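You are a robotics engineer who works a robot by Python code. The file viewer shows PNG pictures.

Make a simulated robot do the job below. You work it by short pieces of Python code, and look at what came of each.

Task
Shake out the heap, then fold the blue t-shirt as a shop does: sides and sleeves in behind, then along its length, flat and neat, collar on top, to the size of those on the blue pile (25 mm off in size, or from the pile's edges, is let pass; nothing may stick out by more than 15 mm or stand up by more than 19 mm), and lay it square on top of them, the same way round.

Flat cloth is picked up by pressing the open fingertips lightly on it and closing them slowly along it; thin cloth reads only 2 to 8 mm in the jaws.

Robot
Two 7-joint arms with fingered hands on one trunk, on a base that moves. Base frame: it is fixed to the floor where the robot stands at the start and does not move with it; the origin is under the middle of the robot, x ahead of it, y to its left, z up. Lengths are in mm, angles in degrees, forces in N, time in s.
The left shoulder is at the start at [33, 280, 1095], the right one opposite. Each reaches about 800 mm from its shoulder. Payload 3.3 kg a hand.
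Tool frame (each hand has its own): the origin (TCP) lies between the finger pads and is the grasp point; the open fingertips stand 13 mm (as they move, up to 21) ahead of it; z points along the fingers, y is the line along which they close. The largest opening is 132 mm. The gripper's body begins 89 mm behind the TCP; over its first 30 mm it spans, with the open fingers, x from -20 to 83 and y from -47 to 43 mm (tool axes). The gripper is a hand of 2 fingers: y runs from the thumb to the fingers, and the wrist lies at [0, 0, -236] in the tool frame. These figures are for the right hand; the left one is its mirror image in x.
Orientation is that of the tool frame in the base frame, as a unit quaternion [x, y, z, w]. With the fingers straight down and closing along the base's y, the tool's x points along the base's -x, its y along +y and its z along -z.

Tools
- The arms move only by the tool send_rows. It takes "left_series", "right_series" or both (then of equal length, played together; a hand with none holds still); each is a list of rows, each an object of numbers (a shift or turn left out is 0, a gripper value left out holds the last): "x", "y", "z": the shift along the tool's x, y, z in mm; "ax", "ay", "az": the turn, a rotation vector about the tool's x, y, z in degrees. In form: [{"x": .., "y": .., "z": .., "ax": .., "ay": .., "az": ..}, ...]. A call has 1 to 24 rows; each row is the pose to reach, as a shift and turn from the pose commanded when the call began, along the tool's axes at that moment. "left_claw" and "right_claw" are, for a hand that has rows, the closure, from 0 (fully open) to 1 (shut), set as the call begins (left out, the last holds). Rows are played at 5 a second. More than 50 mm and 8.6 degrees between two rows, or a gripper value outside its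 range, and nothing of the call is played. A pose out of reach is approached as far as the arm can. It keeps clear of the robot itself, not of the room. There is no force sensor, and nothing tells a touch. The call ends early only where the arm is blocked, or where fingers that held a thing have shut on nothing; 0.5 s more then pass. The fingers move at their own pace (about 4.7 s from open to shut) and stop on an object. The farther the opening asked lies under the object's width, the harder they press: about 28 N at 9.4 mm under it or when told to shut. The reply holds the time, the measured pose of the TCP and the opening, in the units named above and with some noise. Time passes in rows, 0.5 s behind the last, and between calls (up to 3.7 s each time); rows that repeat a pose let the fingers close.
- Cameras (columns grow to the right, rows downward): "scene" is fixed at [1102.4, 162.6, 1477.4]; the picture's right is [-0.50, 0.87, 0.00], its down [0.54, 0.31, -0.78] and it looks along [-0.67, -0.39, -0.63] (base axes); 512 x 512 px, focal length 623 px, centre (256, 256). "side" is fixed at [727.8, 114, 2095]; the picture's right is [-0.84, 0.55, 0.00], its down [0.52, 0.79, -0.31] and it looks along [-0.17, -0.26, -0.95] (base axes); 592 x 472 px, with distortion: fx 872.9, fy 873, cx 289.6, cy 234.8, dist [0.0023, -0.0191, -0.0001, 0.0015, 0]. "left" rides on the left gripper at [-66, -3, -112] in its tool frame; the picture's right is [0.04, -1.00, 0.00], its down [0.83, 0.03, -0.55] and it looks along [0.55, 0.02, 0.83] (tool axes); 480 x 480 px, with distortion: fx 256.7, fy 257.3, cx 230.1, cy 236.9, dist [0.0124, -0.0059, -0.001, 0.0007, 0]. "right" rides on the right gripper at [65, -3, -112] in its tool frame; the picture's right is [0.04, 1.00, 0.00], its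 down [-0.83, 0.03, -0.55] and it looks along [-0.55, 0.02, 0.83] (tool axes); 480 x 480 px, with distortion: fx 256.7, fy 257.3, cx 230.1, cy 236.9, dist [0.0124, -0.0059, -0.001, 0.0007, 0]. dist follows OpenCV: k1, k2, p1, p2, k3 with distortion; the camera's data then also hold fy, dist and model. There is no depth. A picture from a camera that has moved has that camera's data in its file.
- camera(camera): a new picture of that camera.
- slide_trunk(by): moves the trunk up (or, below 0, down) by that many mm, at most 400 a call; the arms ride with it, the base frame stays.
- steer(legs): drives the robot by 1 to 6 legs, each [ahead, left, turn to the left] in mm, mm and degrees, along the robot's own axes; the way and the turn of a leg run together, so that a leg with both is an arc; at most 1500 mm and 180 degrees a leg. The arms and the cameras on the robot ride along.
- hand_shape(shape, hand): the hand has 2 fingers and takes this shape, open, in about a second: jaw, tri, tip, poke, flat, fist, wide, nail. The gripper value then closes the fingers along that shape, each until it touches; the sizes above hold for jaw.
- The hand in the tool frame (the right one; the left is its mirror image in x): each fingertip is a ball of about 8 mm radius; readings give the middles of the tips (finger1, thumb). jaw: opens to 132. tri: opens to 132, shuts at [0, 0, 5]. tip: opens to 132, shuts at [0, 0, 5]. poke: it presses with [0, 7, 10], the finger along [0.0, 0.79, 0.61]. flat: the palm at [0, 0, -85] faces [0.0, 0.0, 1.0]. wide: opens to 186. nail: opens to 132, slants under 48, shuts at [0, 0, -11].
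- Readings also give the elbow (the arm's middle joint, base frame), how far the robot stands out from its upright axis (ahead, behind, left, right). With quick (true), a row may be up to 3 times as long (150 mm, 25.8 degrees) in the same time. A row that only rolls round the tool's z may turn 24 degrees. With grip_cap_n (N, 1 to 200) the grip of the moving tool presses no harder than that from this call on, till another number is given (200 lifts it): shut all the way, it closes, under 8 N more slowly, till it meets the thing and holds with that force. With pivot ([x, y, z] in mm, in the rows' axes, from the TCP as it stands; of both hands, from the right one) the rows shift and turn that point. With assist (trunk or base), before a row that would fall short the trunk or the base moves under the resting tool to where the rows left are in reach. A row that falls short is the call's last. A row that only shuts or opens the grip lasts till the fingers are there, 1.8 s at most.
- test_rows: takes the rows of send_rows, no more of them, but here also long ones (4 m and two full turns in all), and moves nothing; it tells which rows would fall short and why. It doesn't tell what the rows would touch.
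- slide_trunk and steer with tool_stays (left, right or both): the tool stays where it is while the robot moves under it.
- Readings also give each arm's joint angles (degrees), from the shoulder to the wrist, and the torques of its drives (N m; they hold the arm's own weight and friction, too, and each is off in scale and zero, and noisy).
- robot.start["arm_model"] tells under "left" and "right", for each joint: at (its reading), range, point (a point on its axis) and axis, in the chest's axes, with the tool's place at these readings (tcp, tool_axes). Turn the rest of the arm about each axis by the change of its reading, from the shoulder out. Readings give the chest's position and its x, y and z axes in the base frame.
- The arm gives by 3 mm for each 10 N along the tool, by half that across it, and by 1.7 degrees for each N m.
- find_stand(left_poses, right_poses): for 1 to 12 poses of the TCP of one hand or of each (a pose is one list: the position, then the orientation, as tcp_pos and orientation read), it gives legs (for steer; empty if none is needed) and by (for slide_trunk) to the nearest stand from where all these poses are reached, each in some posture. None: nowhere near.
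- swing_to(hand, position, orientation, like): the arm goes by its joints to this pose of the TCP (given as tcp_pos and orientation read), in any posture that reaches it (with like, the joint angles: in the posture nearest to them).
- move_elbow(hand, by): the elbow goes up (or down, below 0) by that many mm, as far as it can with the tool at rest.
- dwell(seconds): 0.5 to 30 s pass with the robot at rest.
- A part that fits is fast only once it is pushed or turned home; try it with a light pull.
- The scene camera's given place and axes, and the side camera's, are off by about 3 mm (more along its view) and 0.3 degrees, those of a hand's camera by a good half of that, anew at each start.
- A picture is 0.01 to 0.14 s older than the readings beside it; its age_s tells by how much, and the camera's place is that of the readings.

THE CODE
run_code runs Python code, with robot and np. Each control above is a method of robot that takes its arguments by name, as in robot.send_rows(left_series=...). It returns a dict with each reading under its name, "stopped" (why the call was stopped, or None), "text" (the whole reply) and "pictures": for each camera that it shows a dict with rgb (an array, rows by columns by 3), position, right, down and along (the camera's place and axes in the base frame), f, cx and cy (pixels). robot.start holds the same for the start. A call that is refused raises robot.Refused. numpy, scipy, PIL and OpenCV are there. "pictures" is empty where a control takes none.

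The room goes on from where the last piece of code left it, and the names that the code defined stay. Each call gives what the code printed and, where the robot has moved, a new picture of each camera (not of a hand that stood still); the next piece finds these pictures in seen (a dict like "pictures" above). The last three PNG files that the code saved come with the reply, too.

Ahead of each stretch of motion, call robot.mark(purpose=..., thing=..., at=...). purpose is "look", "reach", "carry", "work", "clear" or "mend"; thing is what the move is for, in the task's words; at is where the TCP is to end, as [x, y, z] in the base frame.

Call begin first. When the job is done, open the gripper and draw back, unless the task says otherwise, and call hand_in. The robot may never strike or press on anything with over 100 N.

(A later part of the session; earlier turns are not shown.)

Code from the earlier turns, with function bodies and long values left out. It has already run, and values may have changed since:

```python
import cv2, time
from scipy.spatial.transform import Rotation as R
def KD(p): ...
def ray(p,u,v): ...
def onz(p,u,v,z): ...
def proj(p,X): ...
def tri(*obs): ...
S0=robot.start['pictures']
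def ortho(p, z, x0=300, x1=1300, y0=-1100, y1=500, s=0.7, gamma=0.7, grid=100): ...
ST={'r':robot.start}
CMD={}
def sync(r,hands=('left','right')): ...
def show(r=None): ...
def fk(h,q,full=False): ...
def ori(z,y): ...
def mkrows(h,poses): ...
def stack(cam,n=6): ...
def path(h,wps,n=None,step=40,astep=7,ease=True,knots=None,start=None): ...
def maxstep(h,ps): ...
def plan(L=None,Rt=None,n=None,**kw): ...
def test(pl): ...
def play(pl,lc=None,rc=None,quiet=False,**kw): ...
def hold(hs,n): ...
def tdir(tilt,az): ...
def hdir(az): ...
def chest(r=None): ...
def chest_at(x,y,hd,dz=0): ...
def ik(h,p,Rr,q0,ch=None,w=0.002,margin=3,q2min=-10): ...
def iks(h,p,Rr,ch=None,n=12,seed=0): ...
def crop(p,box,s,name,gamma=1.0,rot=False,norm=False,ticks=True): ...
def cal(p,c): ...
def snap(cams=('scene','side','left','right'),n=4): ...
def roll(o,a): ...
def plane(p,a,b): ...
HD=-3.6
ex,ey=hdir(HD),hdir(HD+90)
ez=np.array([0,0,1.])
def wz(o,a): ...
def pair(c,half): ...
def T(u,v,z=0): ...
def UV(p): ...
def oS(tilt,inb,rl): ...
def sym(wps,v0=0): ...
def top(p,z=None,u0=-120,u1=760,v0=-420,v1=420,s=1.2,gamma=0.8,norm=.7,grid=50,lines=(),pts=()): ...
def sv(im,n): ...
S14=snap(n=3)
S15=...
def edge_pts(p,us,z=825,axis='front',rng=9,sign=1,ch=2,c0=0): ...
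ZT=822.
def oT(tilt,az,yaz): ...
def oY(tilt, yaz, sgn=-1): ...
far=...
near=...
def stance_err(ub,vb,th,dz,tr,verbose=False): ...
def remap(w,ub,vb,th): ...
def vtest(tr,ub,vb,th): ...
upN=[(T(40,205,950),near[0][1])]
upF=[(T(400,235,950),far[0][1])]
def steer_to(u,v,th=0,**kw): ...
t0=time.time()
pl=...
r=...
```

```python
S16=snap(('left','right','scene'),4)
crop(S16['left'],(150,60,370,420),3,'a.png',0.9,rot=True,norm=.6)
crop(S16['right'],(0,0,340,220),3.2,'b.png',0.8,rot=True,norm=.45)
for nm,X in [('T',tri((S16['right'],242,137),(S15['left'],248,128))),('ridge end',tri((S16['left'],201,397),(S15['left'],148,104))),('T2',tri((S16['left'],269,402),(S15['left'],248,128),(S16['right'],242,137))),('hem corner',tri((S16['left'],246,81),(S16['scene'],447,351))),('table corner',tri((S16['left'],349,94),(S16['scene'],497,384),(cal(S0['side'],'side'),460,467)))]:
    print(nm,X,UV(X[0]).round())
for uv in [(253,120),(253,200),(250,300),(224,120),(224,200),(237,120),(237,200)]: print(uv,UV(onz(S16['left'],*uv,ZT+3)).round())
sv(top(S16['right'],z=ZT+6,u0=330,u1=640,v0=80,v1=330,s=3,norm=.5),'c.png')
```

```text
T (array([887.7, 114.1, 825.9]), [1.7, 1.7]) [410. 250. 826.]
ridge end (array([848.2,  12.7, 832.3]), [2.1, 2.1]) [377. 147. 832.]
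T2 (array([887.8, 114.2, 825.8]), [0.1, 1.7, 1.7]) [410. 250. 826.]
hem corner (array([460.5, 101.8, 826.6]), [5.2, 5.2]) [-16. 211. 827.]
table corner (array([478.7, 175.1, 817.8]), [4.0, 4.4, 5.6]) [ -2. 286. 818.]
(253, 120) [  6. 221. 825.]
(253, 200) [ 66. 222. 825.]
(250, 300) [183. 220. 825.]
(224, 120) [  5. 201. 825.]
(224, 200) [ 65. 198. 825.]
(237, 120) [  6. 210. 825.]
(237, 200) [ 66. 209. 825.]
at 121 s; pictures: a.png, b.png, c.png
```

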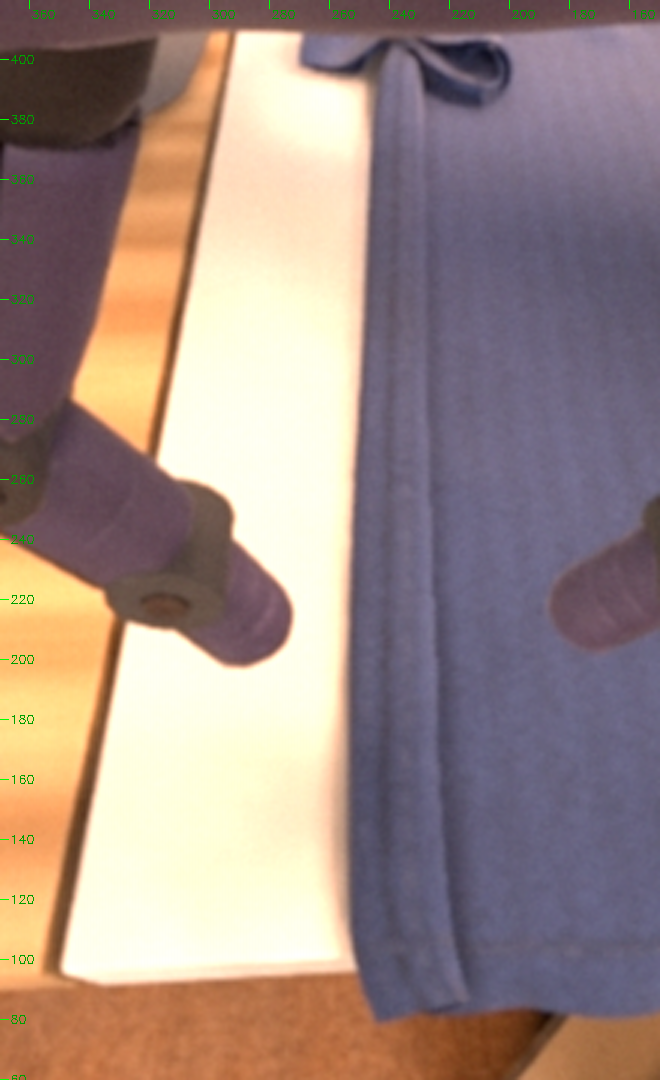

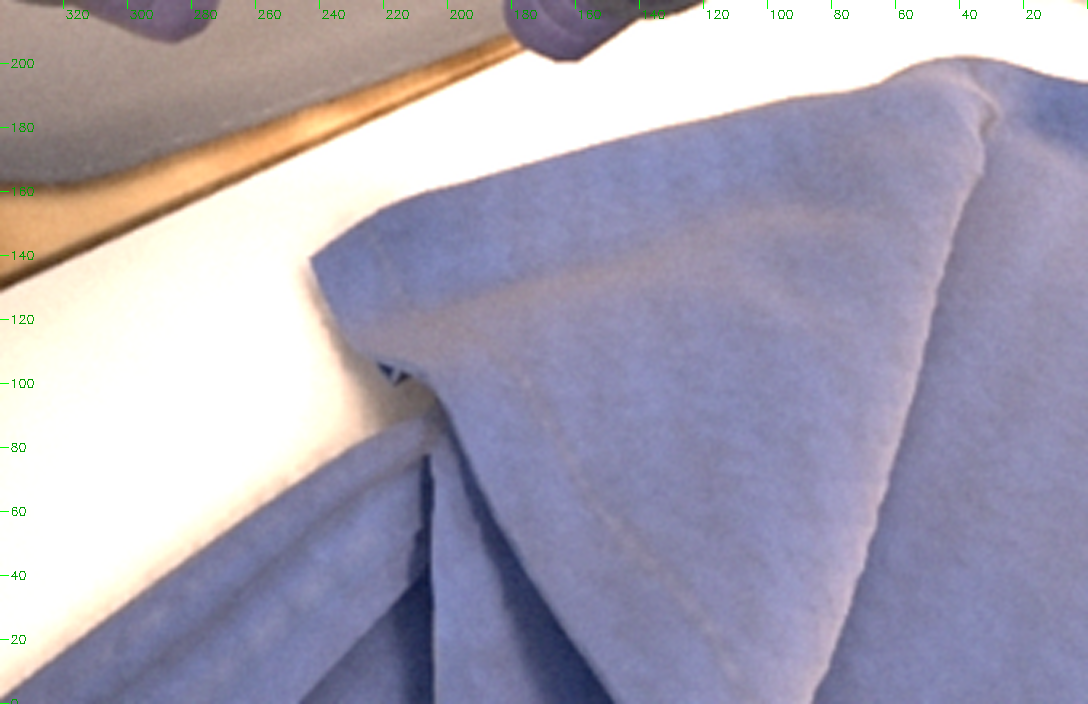

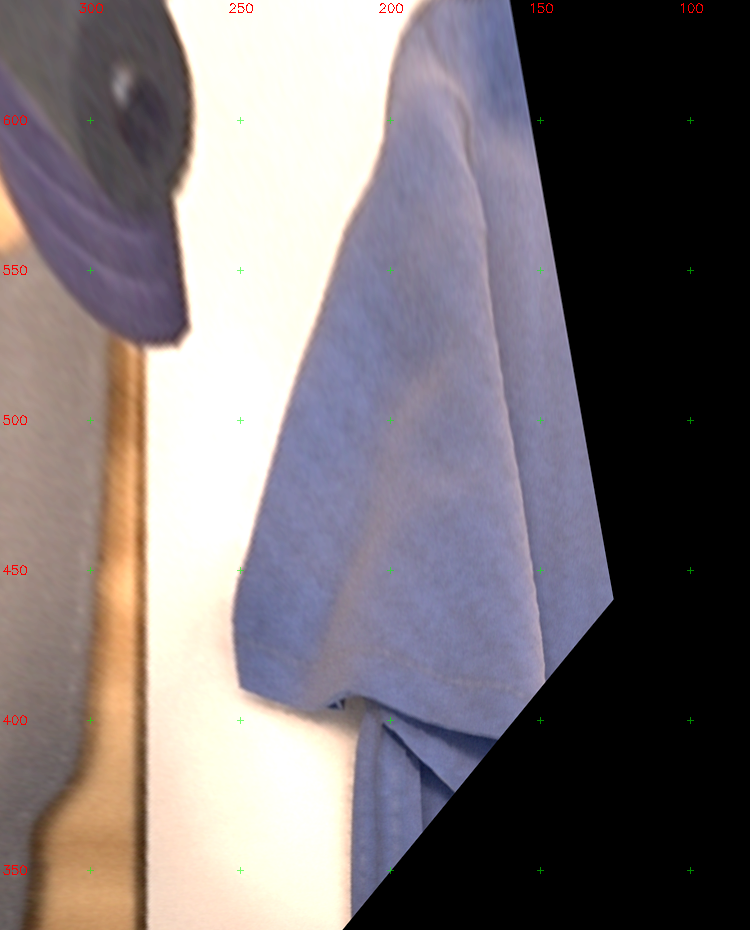

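```python
pl=plan(L=[(T(40,202,834),near[0][1])],Rt=[(T(417,236,833.5),far[0][1])],step=14)
t0=time.time()
r=play(pl);print(r['left_fingertips'],r['right_fingertips'],r['left_joint torques'],r['right_joint torques'],time.time()-t0)
```

```text
t 123.5 stopped None base [310.1, -233.5, 36.9] chest [319.5, -224.5, 1099.1] [0.7957, 0.6022, -0.0648]
  left [516.3, 88.5, 835.7] z [-0. -0. -1.] y [-0.06 -1.    0.  ] w 43.8 q [121.0, 11.3, -117.1, 108.8, -61.4, 18.7, 55.2] elb [353.0, 193.0, 1222.0]
  right [894.3, 99.2, 835.4] z [ 0.42  0.41 -0.81] y [-0.7   0.71 -0.  ] w 44.4 q [100.9, -8.7, -125.3, 37.9, -46.0, 5.7, 51.3] elb [687.0, -214.0, 1119.0]
  err left [ 0.7 -0.6  1.7] 0.1
  err right [ 0.3 -0.2  1.9] 0.2
[[0.1, 29.9, 4.8], [-0.2, -31.0, 5.3]] [[0.2, 29.4, 4.8], [0.0, -31.4, 4.8]] [11.54, 1.21, 3.75, -1.66, -0.09, -0.3, 0.03] [15.07, -0.31, 2.52, -1.56, 0.04, 0.08, 0.23] 31.95733642578125
at 123 s; pictures: scene, right, left, side
```

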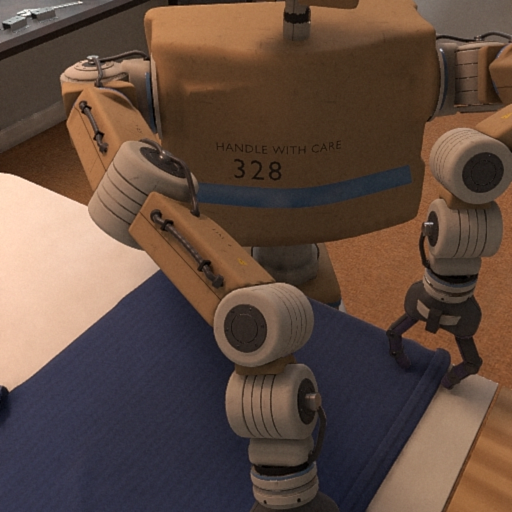

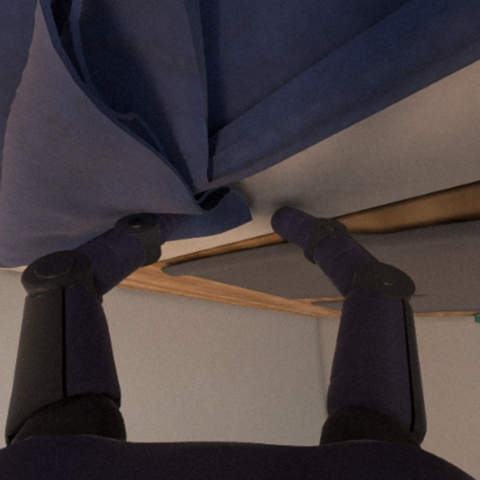

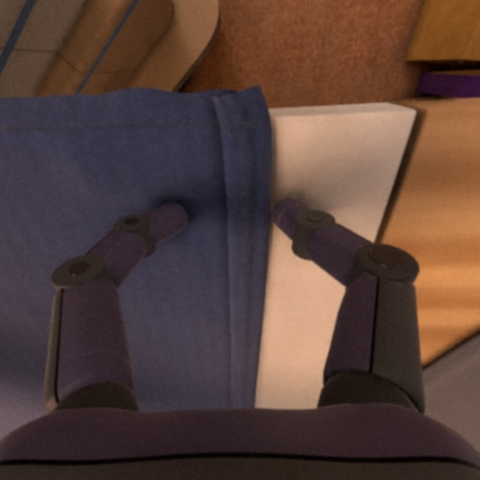

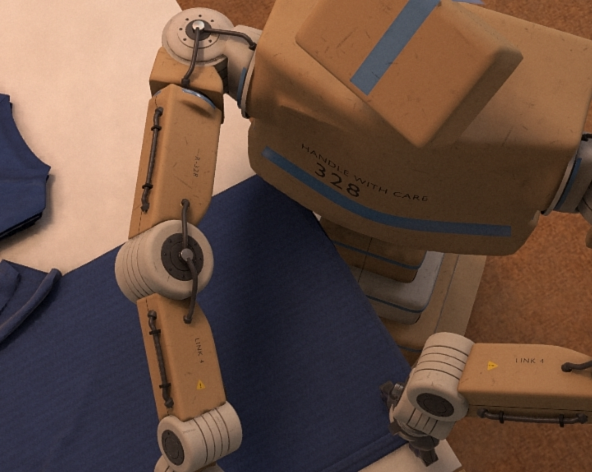

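```python
S17=snap(('left','right','scene'),4)
crop(S17['left'],(140,80,320,270),5,'a.png',0.8,rot=True,norm=.55)
crop(S17['right'],(30,40,330,260),3.6,'b.png',0.7,rot=True,norm=.35)
crop(S17['scene'],(375,320,485,400),8,'c.png',0.8,norm=.6)
X=tri((S17['left'],415,109),(S16['left'],349,94));print(X,UV(X[0]))
X=tri((S17['left'],259,86),(S16['left'],244,80));print(X,UV(X[0]))
```

```text
(array([475.6, 177. , 815.9]), [0.5, 0.5]) [ -5.44574233 287.2248316  815.9       ]
(array([459.3, 106. , 820.4]), [0.0, 0.0]) [-17.25545111 215.34144842 820.4       ]
at 123 s; pictures: a.png, b.png, c.png
```

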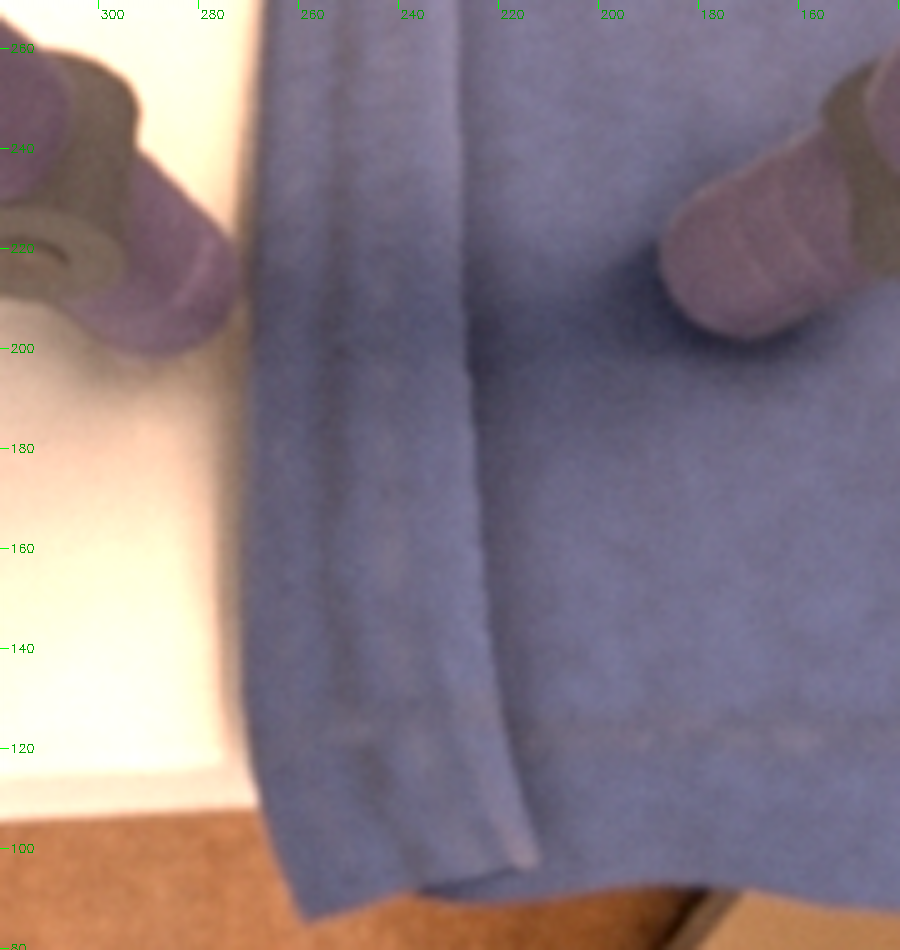

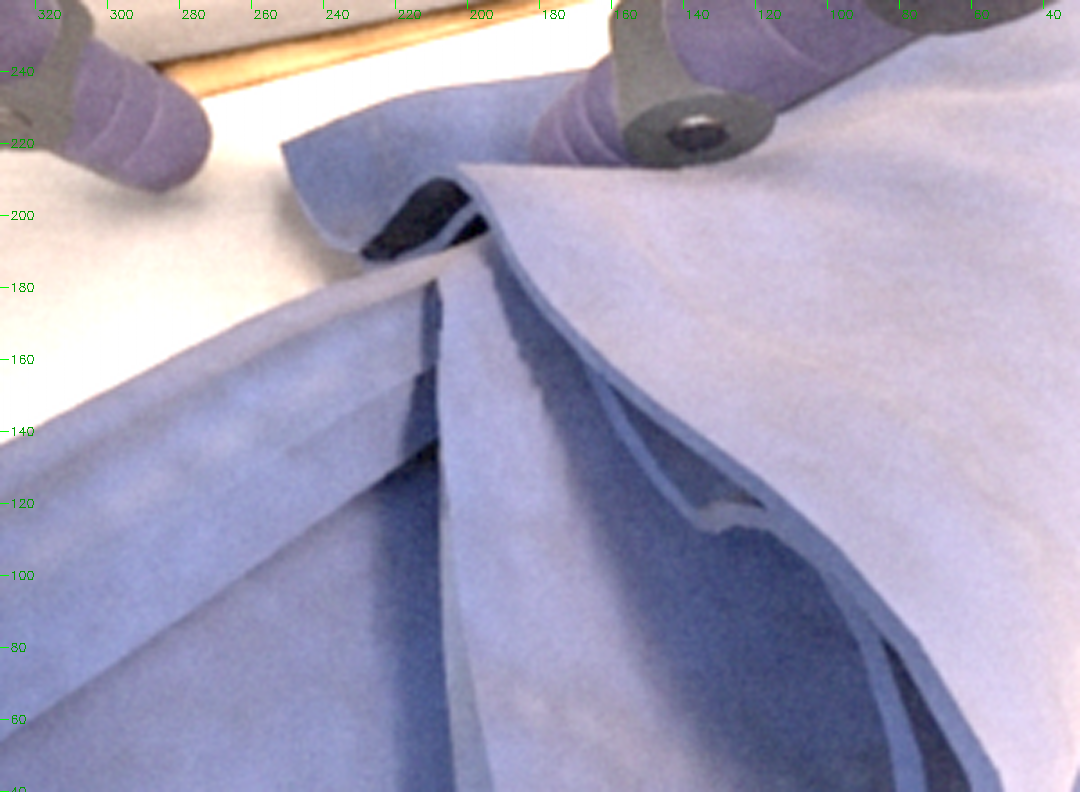

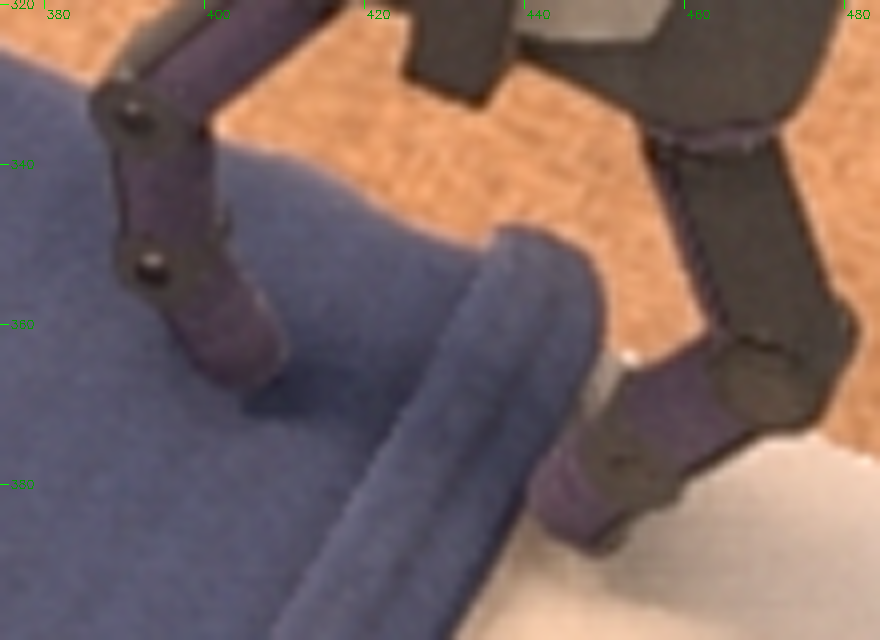

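```python
sdc=S15['side'];scc=S15['scene']
print('t92 hem',UV(onz(sdc,316,222,610)),UV(onz(sdc,446,424,610)))
print('S12 hem',onz(scc,56,282,860),onz(scc,295,373,857))
crop(S14['side'],(190,140,330,260),7,'a.png',0.8,norm=.5)
crop(S15['scene'],(100,220,260,340),6,'b.png',0.8,norm=.55)
sv(top(S15['side'],z=ZT+2,u0=-60,u1=480,v0=-330,v1=-130,s=2.4,norm=.5),'c.png')
```

```text
t92 hem [ -47.24339021 -190.45091251  610.        ] [-55.91911758 226.66633105 610.        ]
S12 hem [ 650.37080228 -445.15124752  860.        ] [625.26330962 -57.66913163 857.        ]
at 123 s; pictures: a.png, b.png, c.png
```

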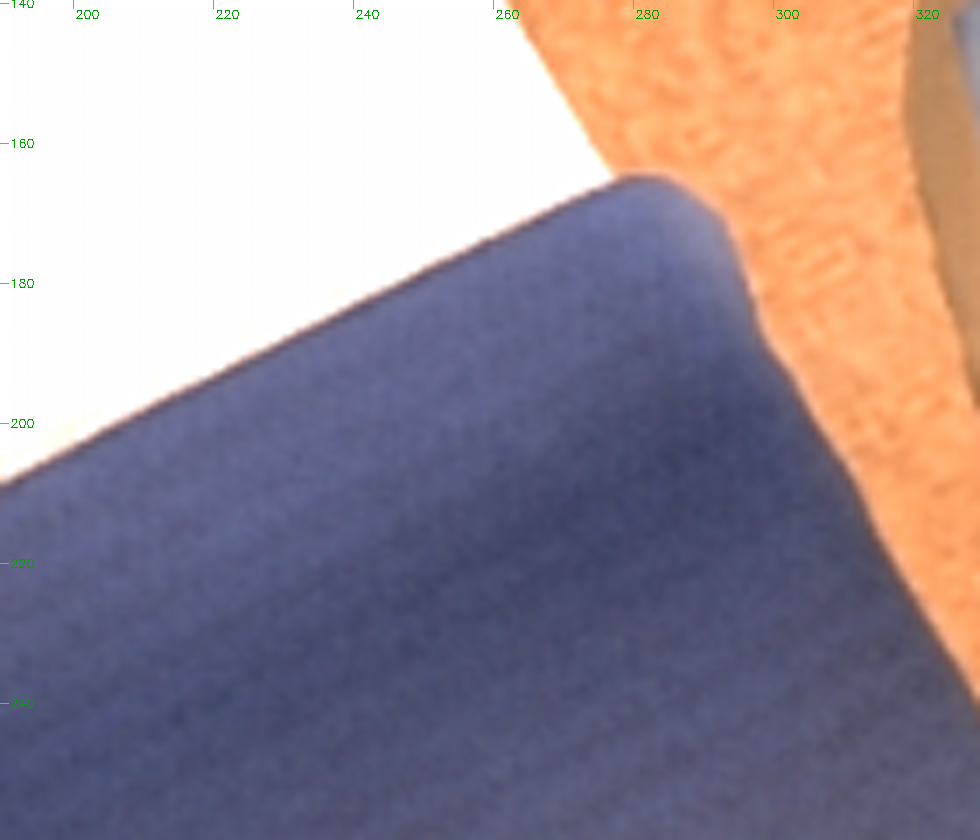

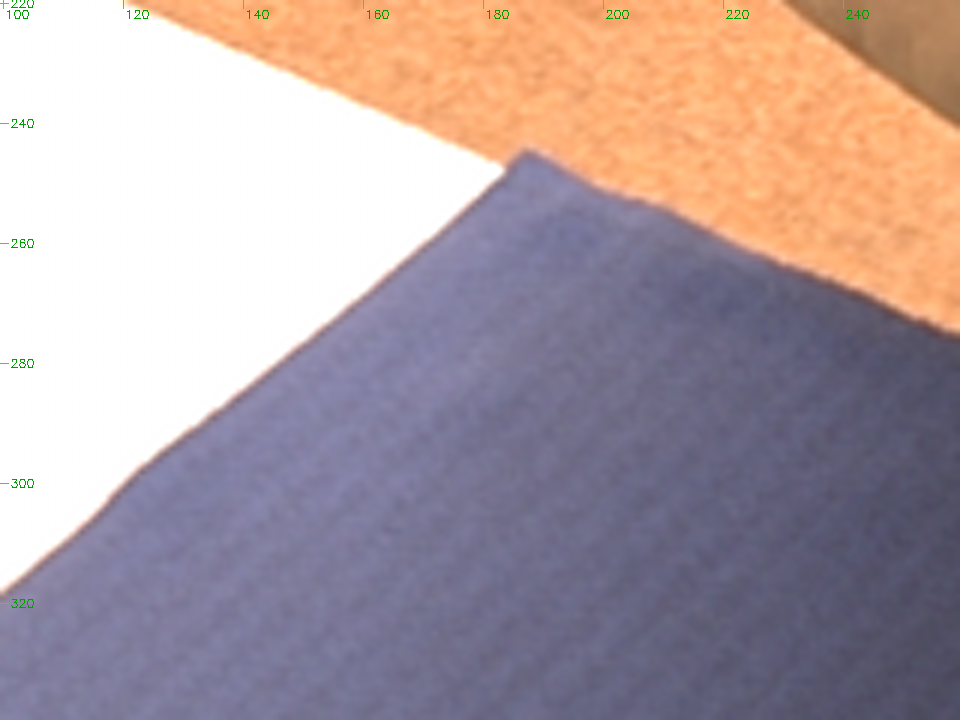

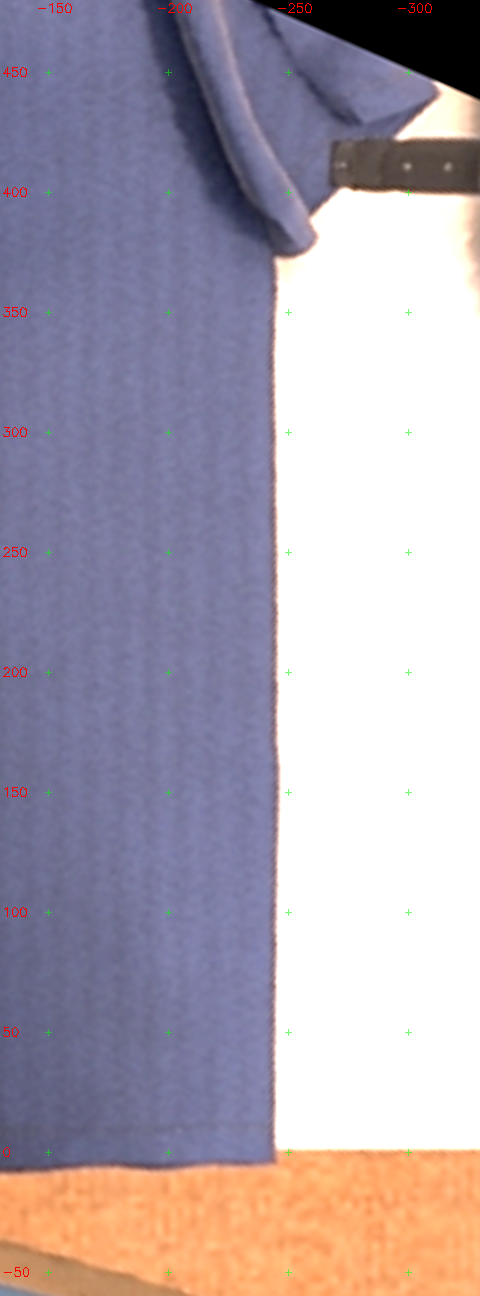

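```python
def rx(o,a): return o*R.from_euler('x',a,degrees=True)
pL,oL=CMD['left'];pR,oR=CMD['right']
oL2=rx(oL,-1.5);oR2=rx(oR,2.5)
print('tips z',[(pL-4*ez+oL2.apply([0,s*30,5]))[2].round(1) for s in (1,-1)],[(pR-2.5*ez+oR2.apply([0,s*30,5]))[2].round(1) for s in (1,-1)])
t0=time.time()
robot.mark(purpose='reach',thing="t-shirt's left sleeve and side",at=(pR-2.5*ez).round().tolist())
r=play({'left':[(pL-4*ez,oL2)]*1,'right':[(pR-2.5*ez,oR2)]*1})
pl={'left':[(pL-4*ez+ey*3*(i+1)/8,oL2) for i in range(8)],'right':[(pR-(2.5+1.5*(i+1)/8)*ez+hdir(HD+138)*5*(i+1)/8,oR2) for i in range(8)]}
r=play(pl,lc=1,rc=1);print(r['left_fingertips'],r['right_fingertips'],time.time()-t0)
S18=snap(('left','right','scene'),3)
crop(S18['left'],(140,80,320,270),5,'a.png',0.8,rot=True,norm=.55)
crop(S18['right'],(60,80,330,280),3.6,'b.png',0.7,rot=True,norm=.35)
crop(S18['scene'],(375,320,485,400),8,'c.png',0.8,norm=.6)
```

```text
tips z [np.float64(825.8), np.float64(824.2)] [np.float64(825.9), np.float64(828.0)]
t 124.1 stopped None base [310.1, -233.5, 36.9] chest [318.5, -225.3, 1099.3] [0.7958, 0.6022, -0.0636]
  left [516.2, 88.5, 834.8] z [ 0.   -0.02 -1.  ] y [-0.06 -1.    0.02] w 44.7 q [120.5, 12.2, -117.2, 108.4, -60.8, 18.9, 54.1] elb [351.0, 197.0, 1219.0]
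  right [893.3, 99.5, 835.5] z [ 0.45  0.39 -0.8 ] y [-0.68  0.73 -0.02] w 45.2 q [100.2, -11.0, -126.2, 35.1, -47.4, 5.6, 52.0] elb [678.0, -207.0, 1115.0]
  err left [ 0.6 -0.6  4.8] 0.4
  err right [-0.7  0.1  4.5] 0.7
t 128.4 stopped None base [310.1, -233.5, 36.9] chest [319.0, -225.4, 1099.1] [0.7957, 0.6023, -0.064]
  left [516.6, 90.2, 832.4] z [ 0.   -0.03 -1.  ] y [-0.06 -1.    0.03] w 11.6 q [120.1, 12.8, -117.4, 108.0, -60.5, 19.1, 53.2] elb [350.0, 200.0, 1217.0]
  right [891.9, 102.3, 833.9] z [ 0.46  0.38 -0.8 ] y [-0.68  0.73 -0.03] w 10.4 q [99.5, -12.7, -127.1, 32.6, -47.7, 6.4, 51.8] elb [672.0, -202.0, 1111.0]
  err left [ 0.8 -1.9  2.4] 0.4
  err right [ 1.4 -0.6  4.4] 0.6
[[0.5, 18.6, 2.7], [0.3, 1.0, 1.3]] [[0.0, 18.5, 3.7], [-0.6, 3.2, 2.0]] 138.76588702201843
at 128 s; pictures: scene, right, left, side, a.png, b.png, c.png
```

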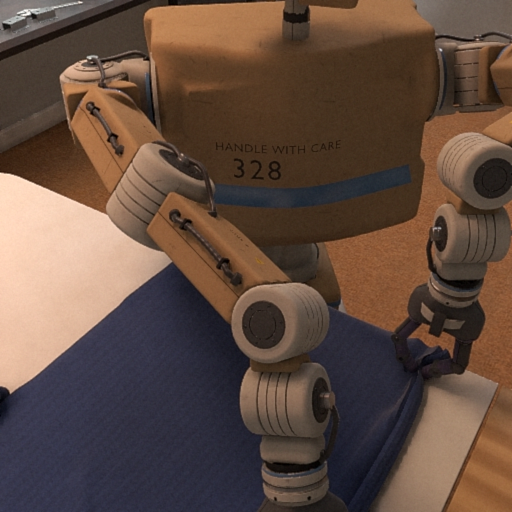

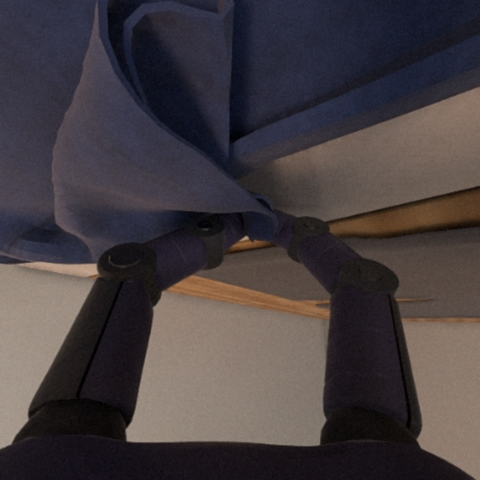

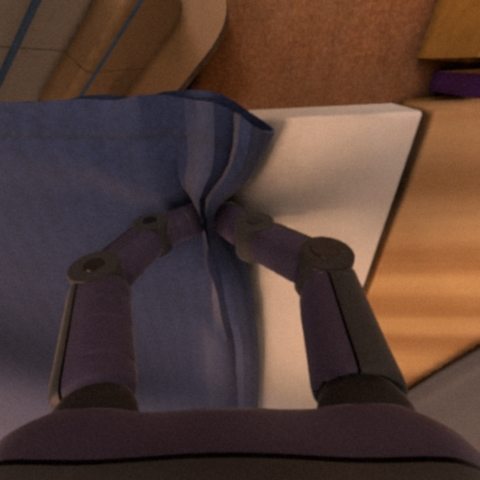

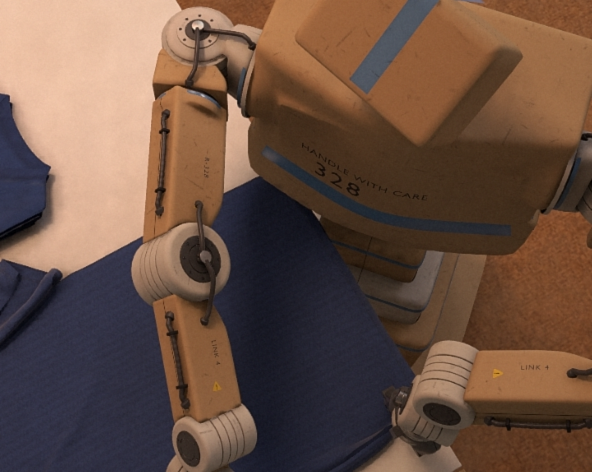

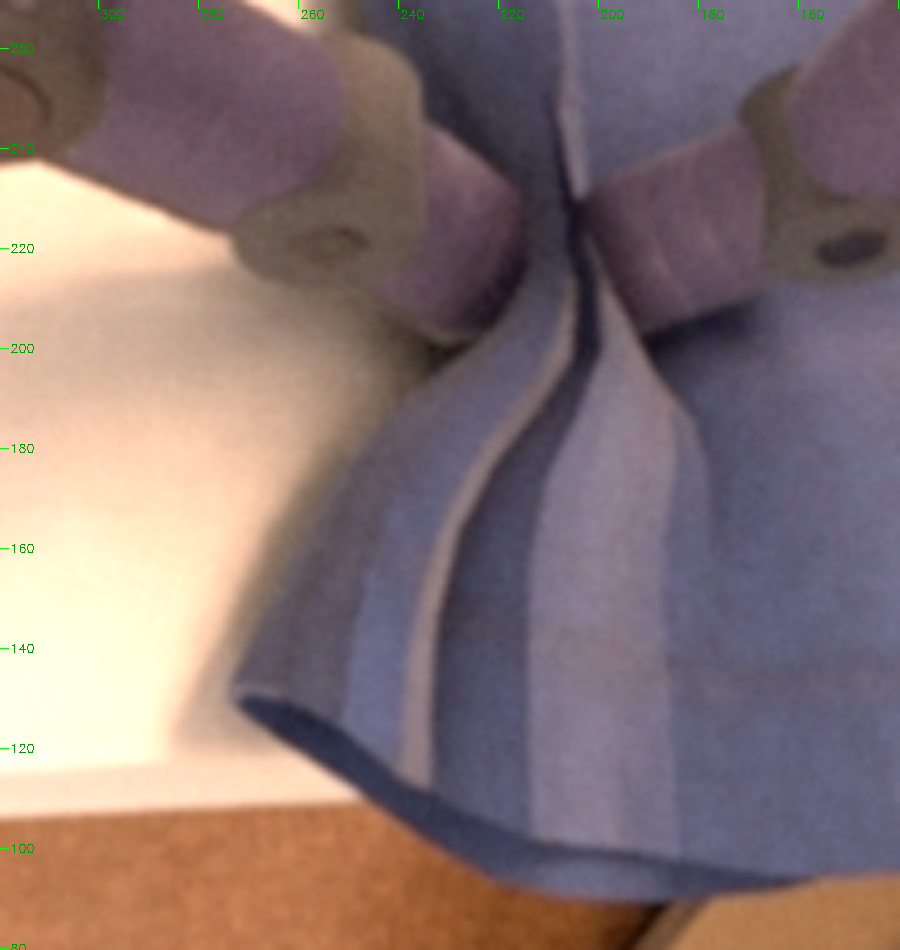

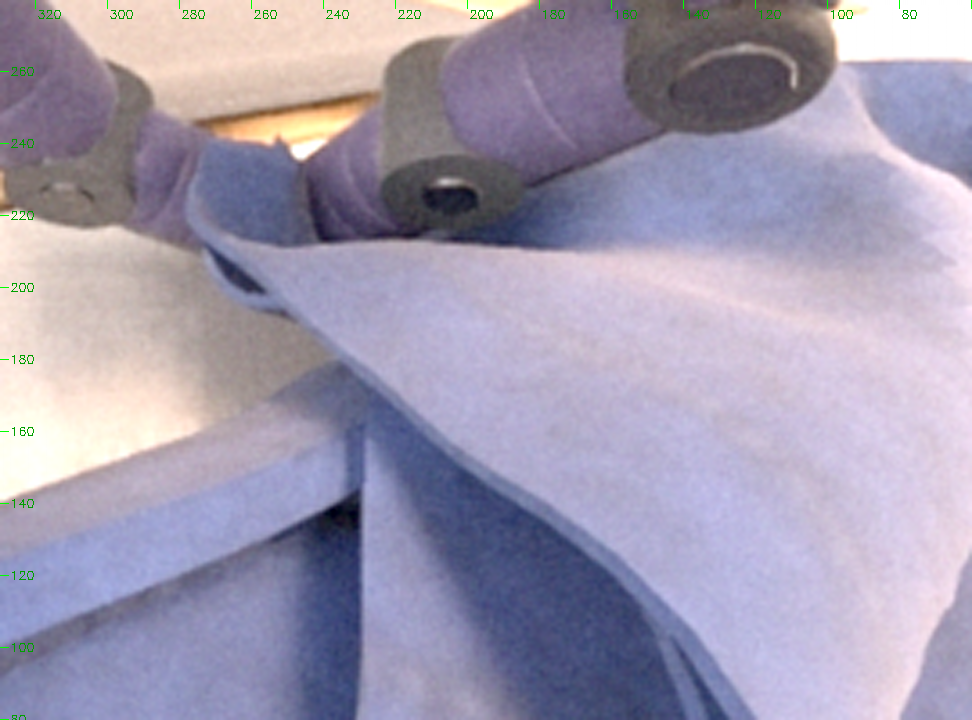

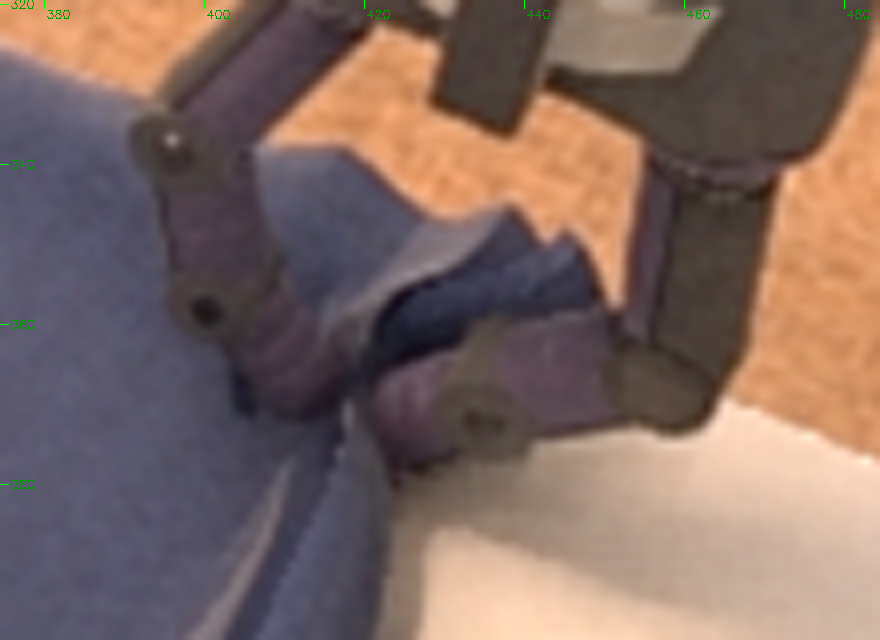

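```python
farA=[(T(425,255,862),oT(42,48,136)),(T(458,262,915),oT(50,48,126)),(T(480,212,975),oT(45,45,112)),(T(484,130,1000),oT(34,40,100))]
nearA=[(T(40,199,846),oT(0,0,-90)),(T(40,186,858),oT(0,0,-90)),(T(40,164,871),oT(3,90,-90)),(T(40,137,877),oT(6,90,-90))]
pl=plan(L=nearA,Rt=farA,n=13,knots=[.17,.42,.72,1])
r=test(pl)
if 'every row' in r['text']:
    t0=time.time()
    robot.mark(purpose='work',thing="fold the left side and sleeve in",at=T(484,-45,850).round().tolist())
    r=play(pl);print(r['left_fingertips'],r['right_fingertips'],time.time()-t0)
```

```text
TEST 13 rows: every row is in reach
left fingertips at the last pose, as now bent (base frame): [[511.0, 5.0, 872.0], [512.0, 23.0, 875.0]]
right fingertips at the last pose, as now bent (base frame): [[950.0, 8.0, 1003.0], [954.0, -8.0, 1000.0]]
t 132.2 stopped None base [310.1, -233.5, 36.9] chest [320.3, -225.1, 1099.4] [0.7957, 0.6022, -0.065]
  left [511.6, 23.5, 877.6] z [ 0.01  0.1  -0.99] y [-0.06 -0.99 -0.1 ] w 11.3 q [128.1, -0.1, -108.1, 113.0, -65.9, 22.9, 71.0] elb [374.0, 134.0, 1257.0]
  right [954.2, -10.9, 1001.4] z [ 0.45  0.33 -0.83] y [-0.25  0.94  0.24] w 5.8 q [120.3, 9.0, -111.3, 49.5, -68.1, 8.0, 69.8] elb [724.0, -295.0, 1222.0]
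  err left [ 0.1 -0.7  0.6] 0.1
  err right [-0.  -0.3  1.4] 0.3
[[-0.3, 18.2, 1.3], [0.3, 1.0, 1.3]] [[0.1, 20.5, 4.3], [0.6, 2.0, 2.7]] 104.75748777389526
at 133 s; pictures: scene, right, left, side
```

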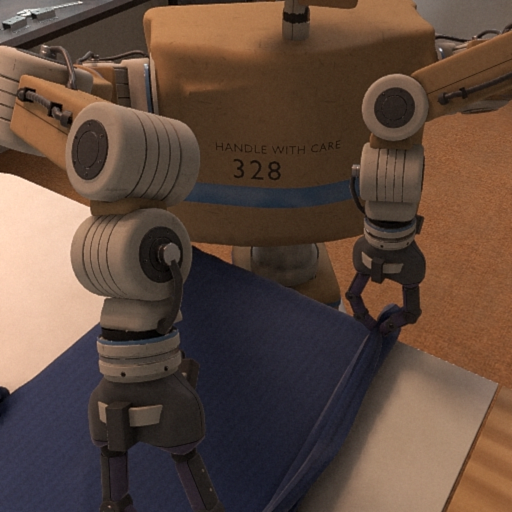

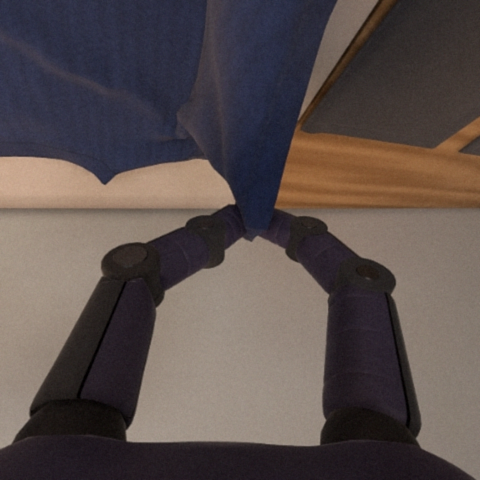

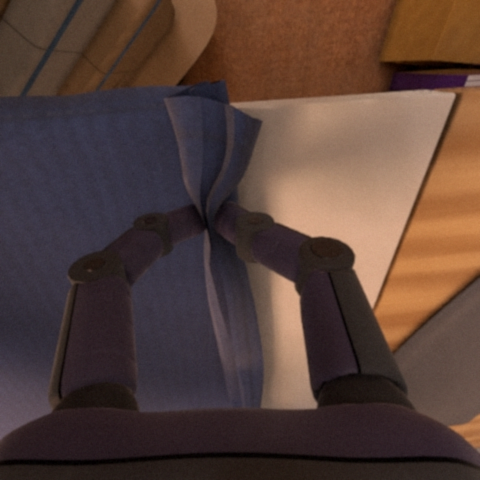

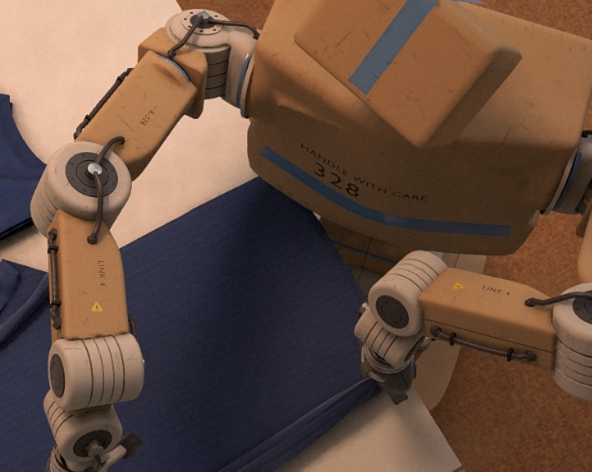

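```python
farB=[(T(485,30,962),oT(26,35,96)),(T(485,-48,862),oT(22,25,92))]
nearB=[(T(40,118,869),oT(7,90,-90)),(T(40,104,851),oT(8,90,-90))]
pl=plan(L=nearB,Rt=farB,n=9,knots=[.48,1])
r=test(pl)
if 'every row' in r['text']:
    t0=time.time()
    r=play(pl);print(r['left_fingertips'],r['right_fingertips'],time.time()-t0)
    S19=snap(n=3)
    sv(top(S19['scene'],z=ZT+5,u0=-60,u1=420,v0=-100,v1=280,s=2,norm=.55,lines=(133,)),'a.png')
    sv(top(S19['side'],z=ZT+5,u0=-60,u1=500,v0=-100,v1=280,s=1.8,norm=.55,lines=(133,)),'b.png')
    sv(top(S19['left'],z=ZT+5,u0=-60,u1=420,v0=-100,v1=280,s=2,norm=.65,lines=(133,)),'c.png')
```

```text
TEST 9 rows: every row is in reach
left fingertips at the last pose, as now bent (base frame): [[509.0, -27.0, 847.0], [510.0, -10.0, 849.0]]
right fingertips at the last pose, as now bent (base frame): [[945.0, -168.0, 862.0], [945.0, -185.0, 860.0]]
t 135.7 stopped None base [310.1, -233.5, 36.9] chest [320.6, -226.2, 1098.8] [0.7956, 0.6023, -0.0648]
  left [509.7, -9.3, 851.4] z [ 0.01  0.14 -0.99] y [-0.06 -0.99 -0.14] w 11.0 q [125.3, -7.8, -107.4, 112.8, -66.2, 19.2, 78.1] elb [399.0, 104.0, 1242.0]
  right [943.6, -188.4, 863.4] z [ 0.35  0.14 -0.93] y [-0.03  0.99  0.14] w 5.8 q [116.9, 37.2, -118.1, 88.7, -67.5, -1.3, 87.5] elb [780.0, -423.0, 1185.0]
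  err left [ 0.2 -0.6  0.4] 0.2
  err right [-0.4 -0.   1.4] 0.4
[[-0.3, 18.2, 1.3], [0.3, 1.0, 1.3]] [[0.1, 18.4, 3.8], [0.6, 2.0, 2.7]] 67.43820118904114
at 136 s; pictures: scene, right, left, side, a.png, b.png, c.png
```

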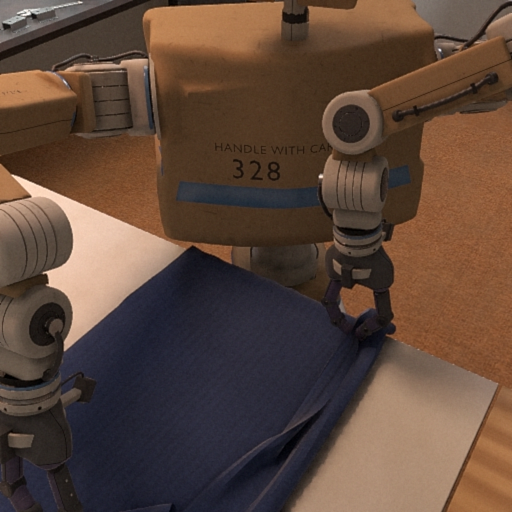

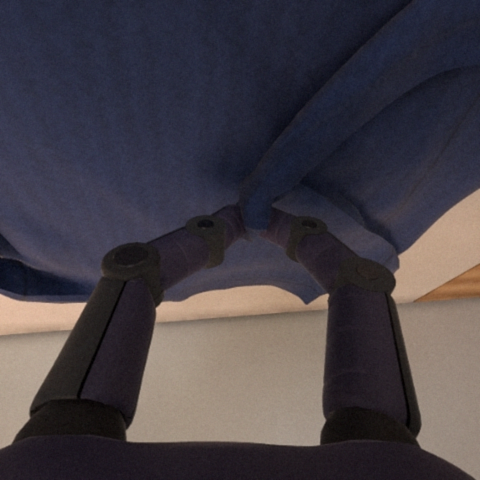

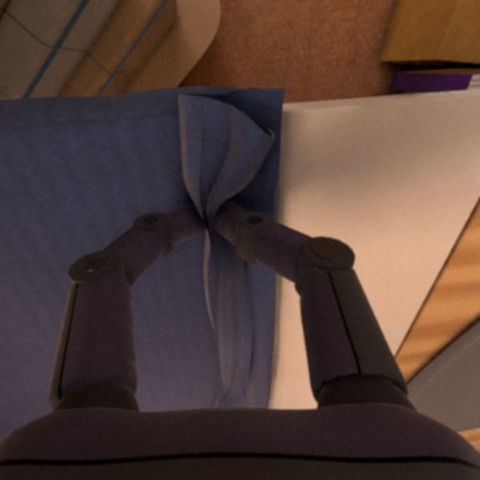

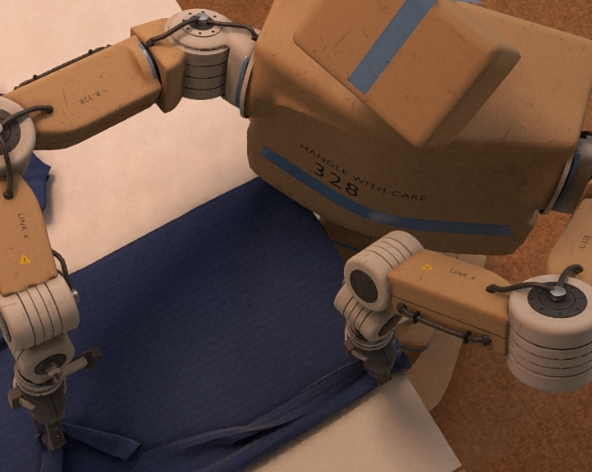

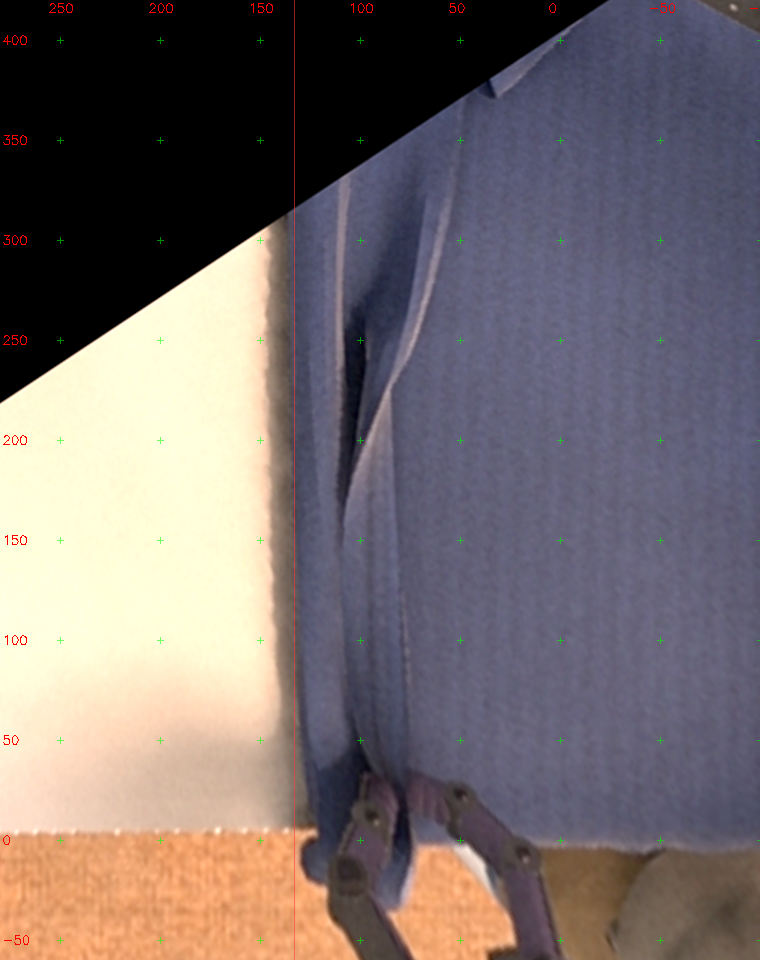

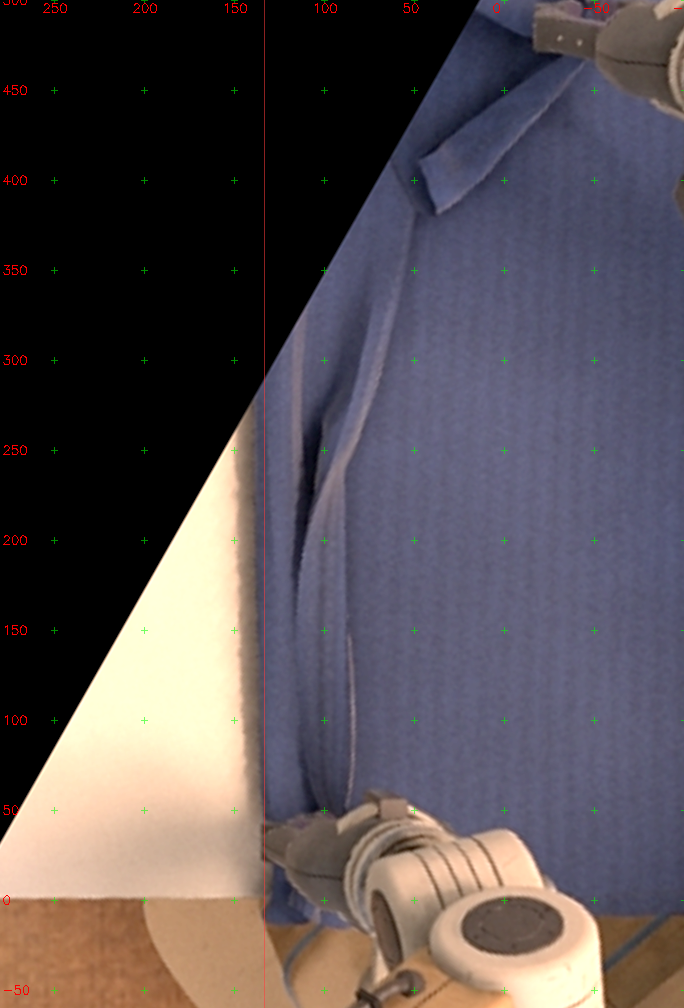

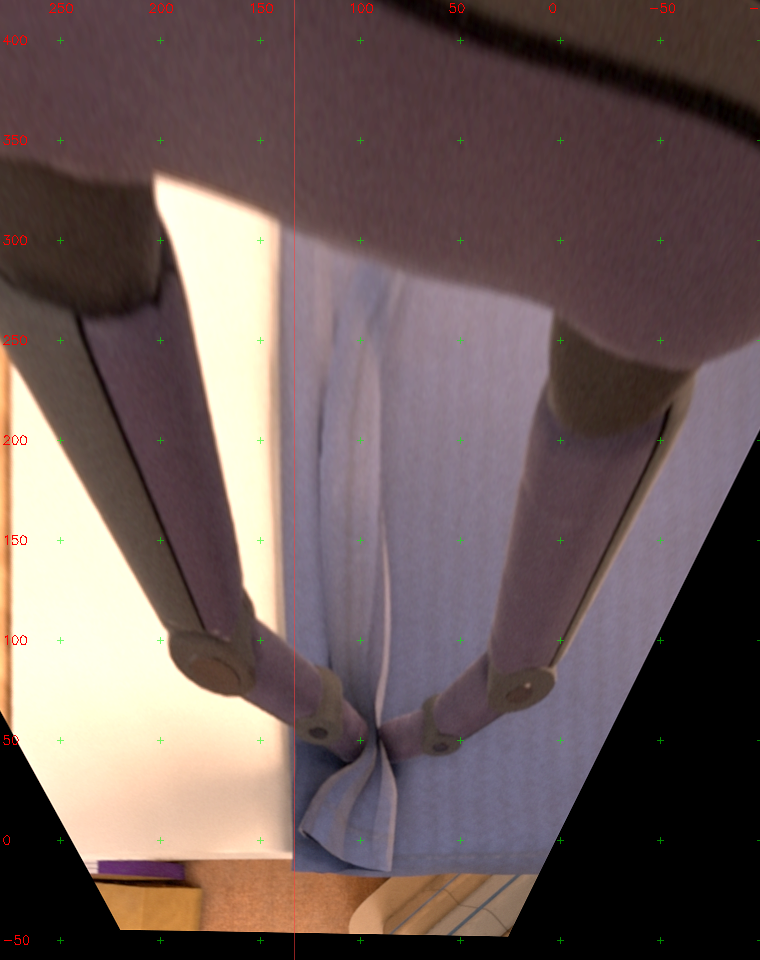

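```python
crop(S19['right'],(180,0,480,320),3.2,'a.png',0.75,rot=True,norm=.4)
for uv in [(400,255),(440,216),(479,190),(397,268),(330,295),(308,303)]: print(uv,[UV(onz(S19['right'],*uv,z)).round()[:2] for z in (826,835)])
crop(S19['side'],(20,380,240,472),5,'b.png',0.8,norm=.45)
```

```text
(400, 255) [array([587., 150.]), array([571., 133.])]
(440, 216) [array([525., 142.]), array([515., 125.])]
(479, 190) [array([496., 149.]), array([487., 132.])]
(397, 268) [array([615., 167.]), array([598., 149.])]
(330, 295) [array([681., 116.]), array([659., 102.])]
(308, 303) [array([704.,  95.]), array([680.,  82.])]
at 136 s; pictures: a.png, b.png
```

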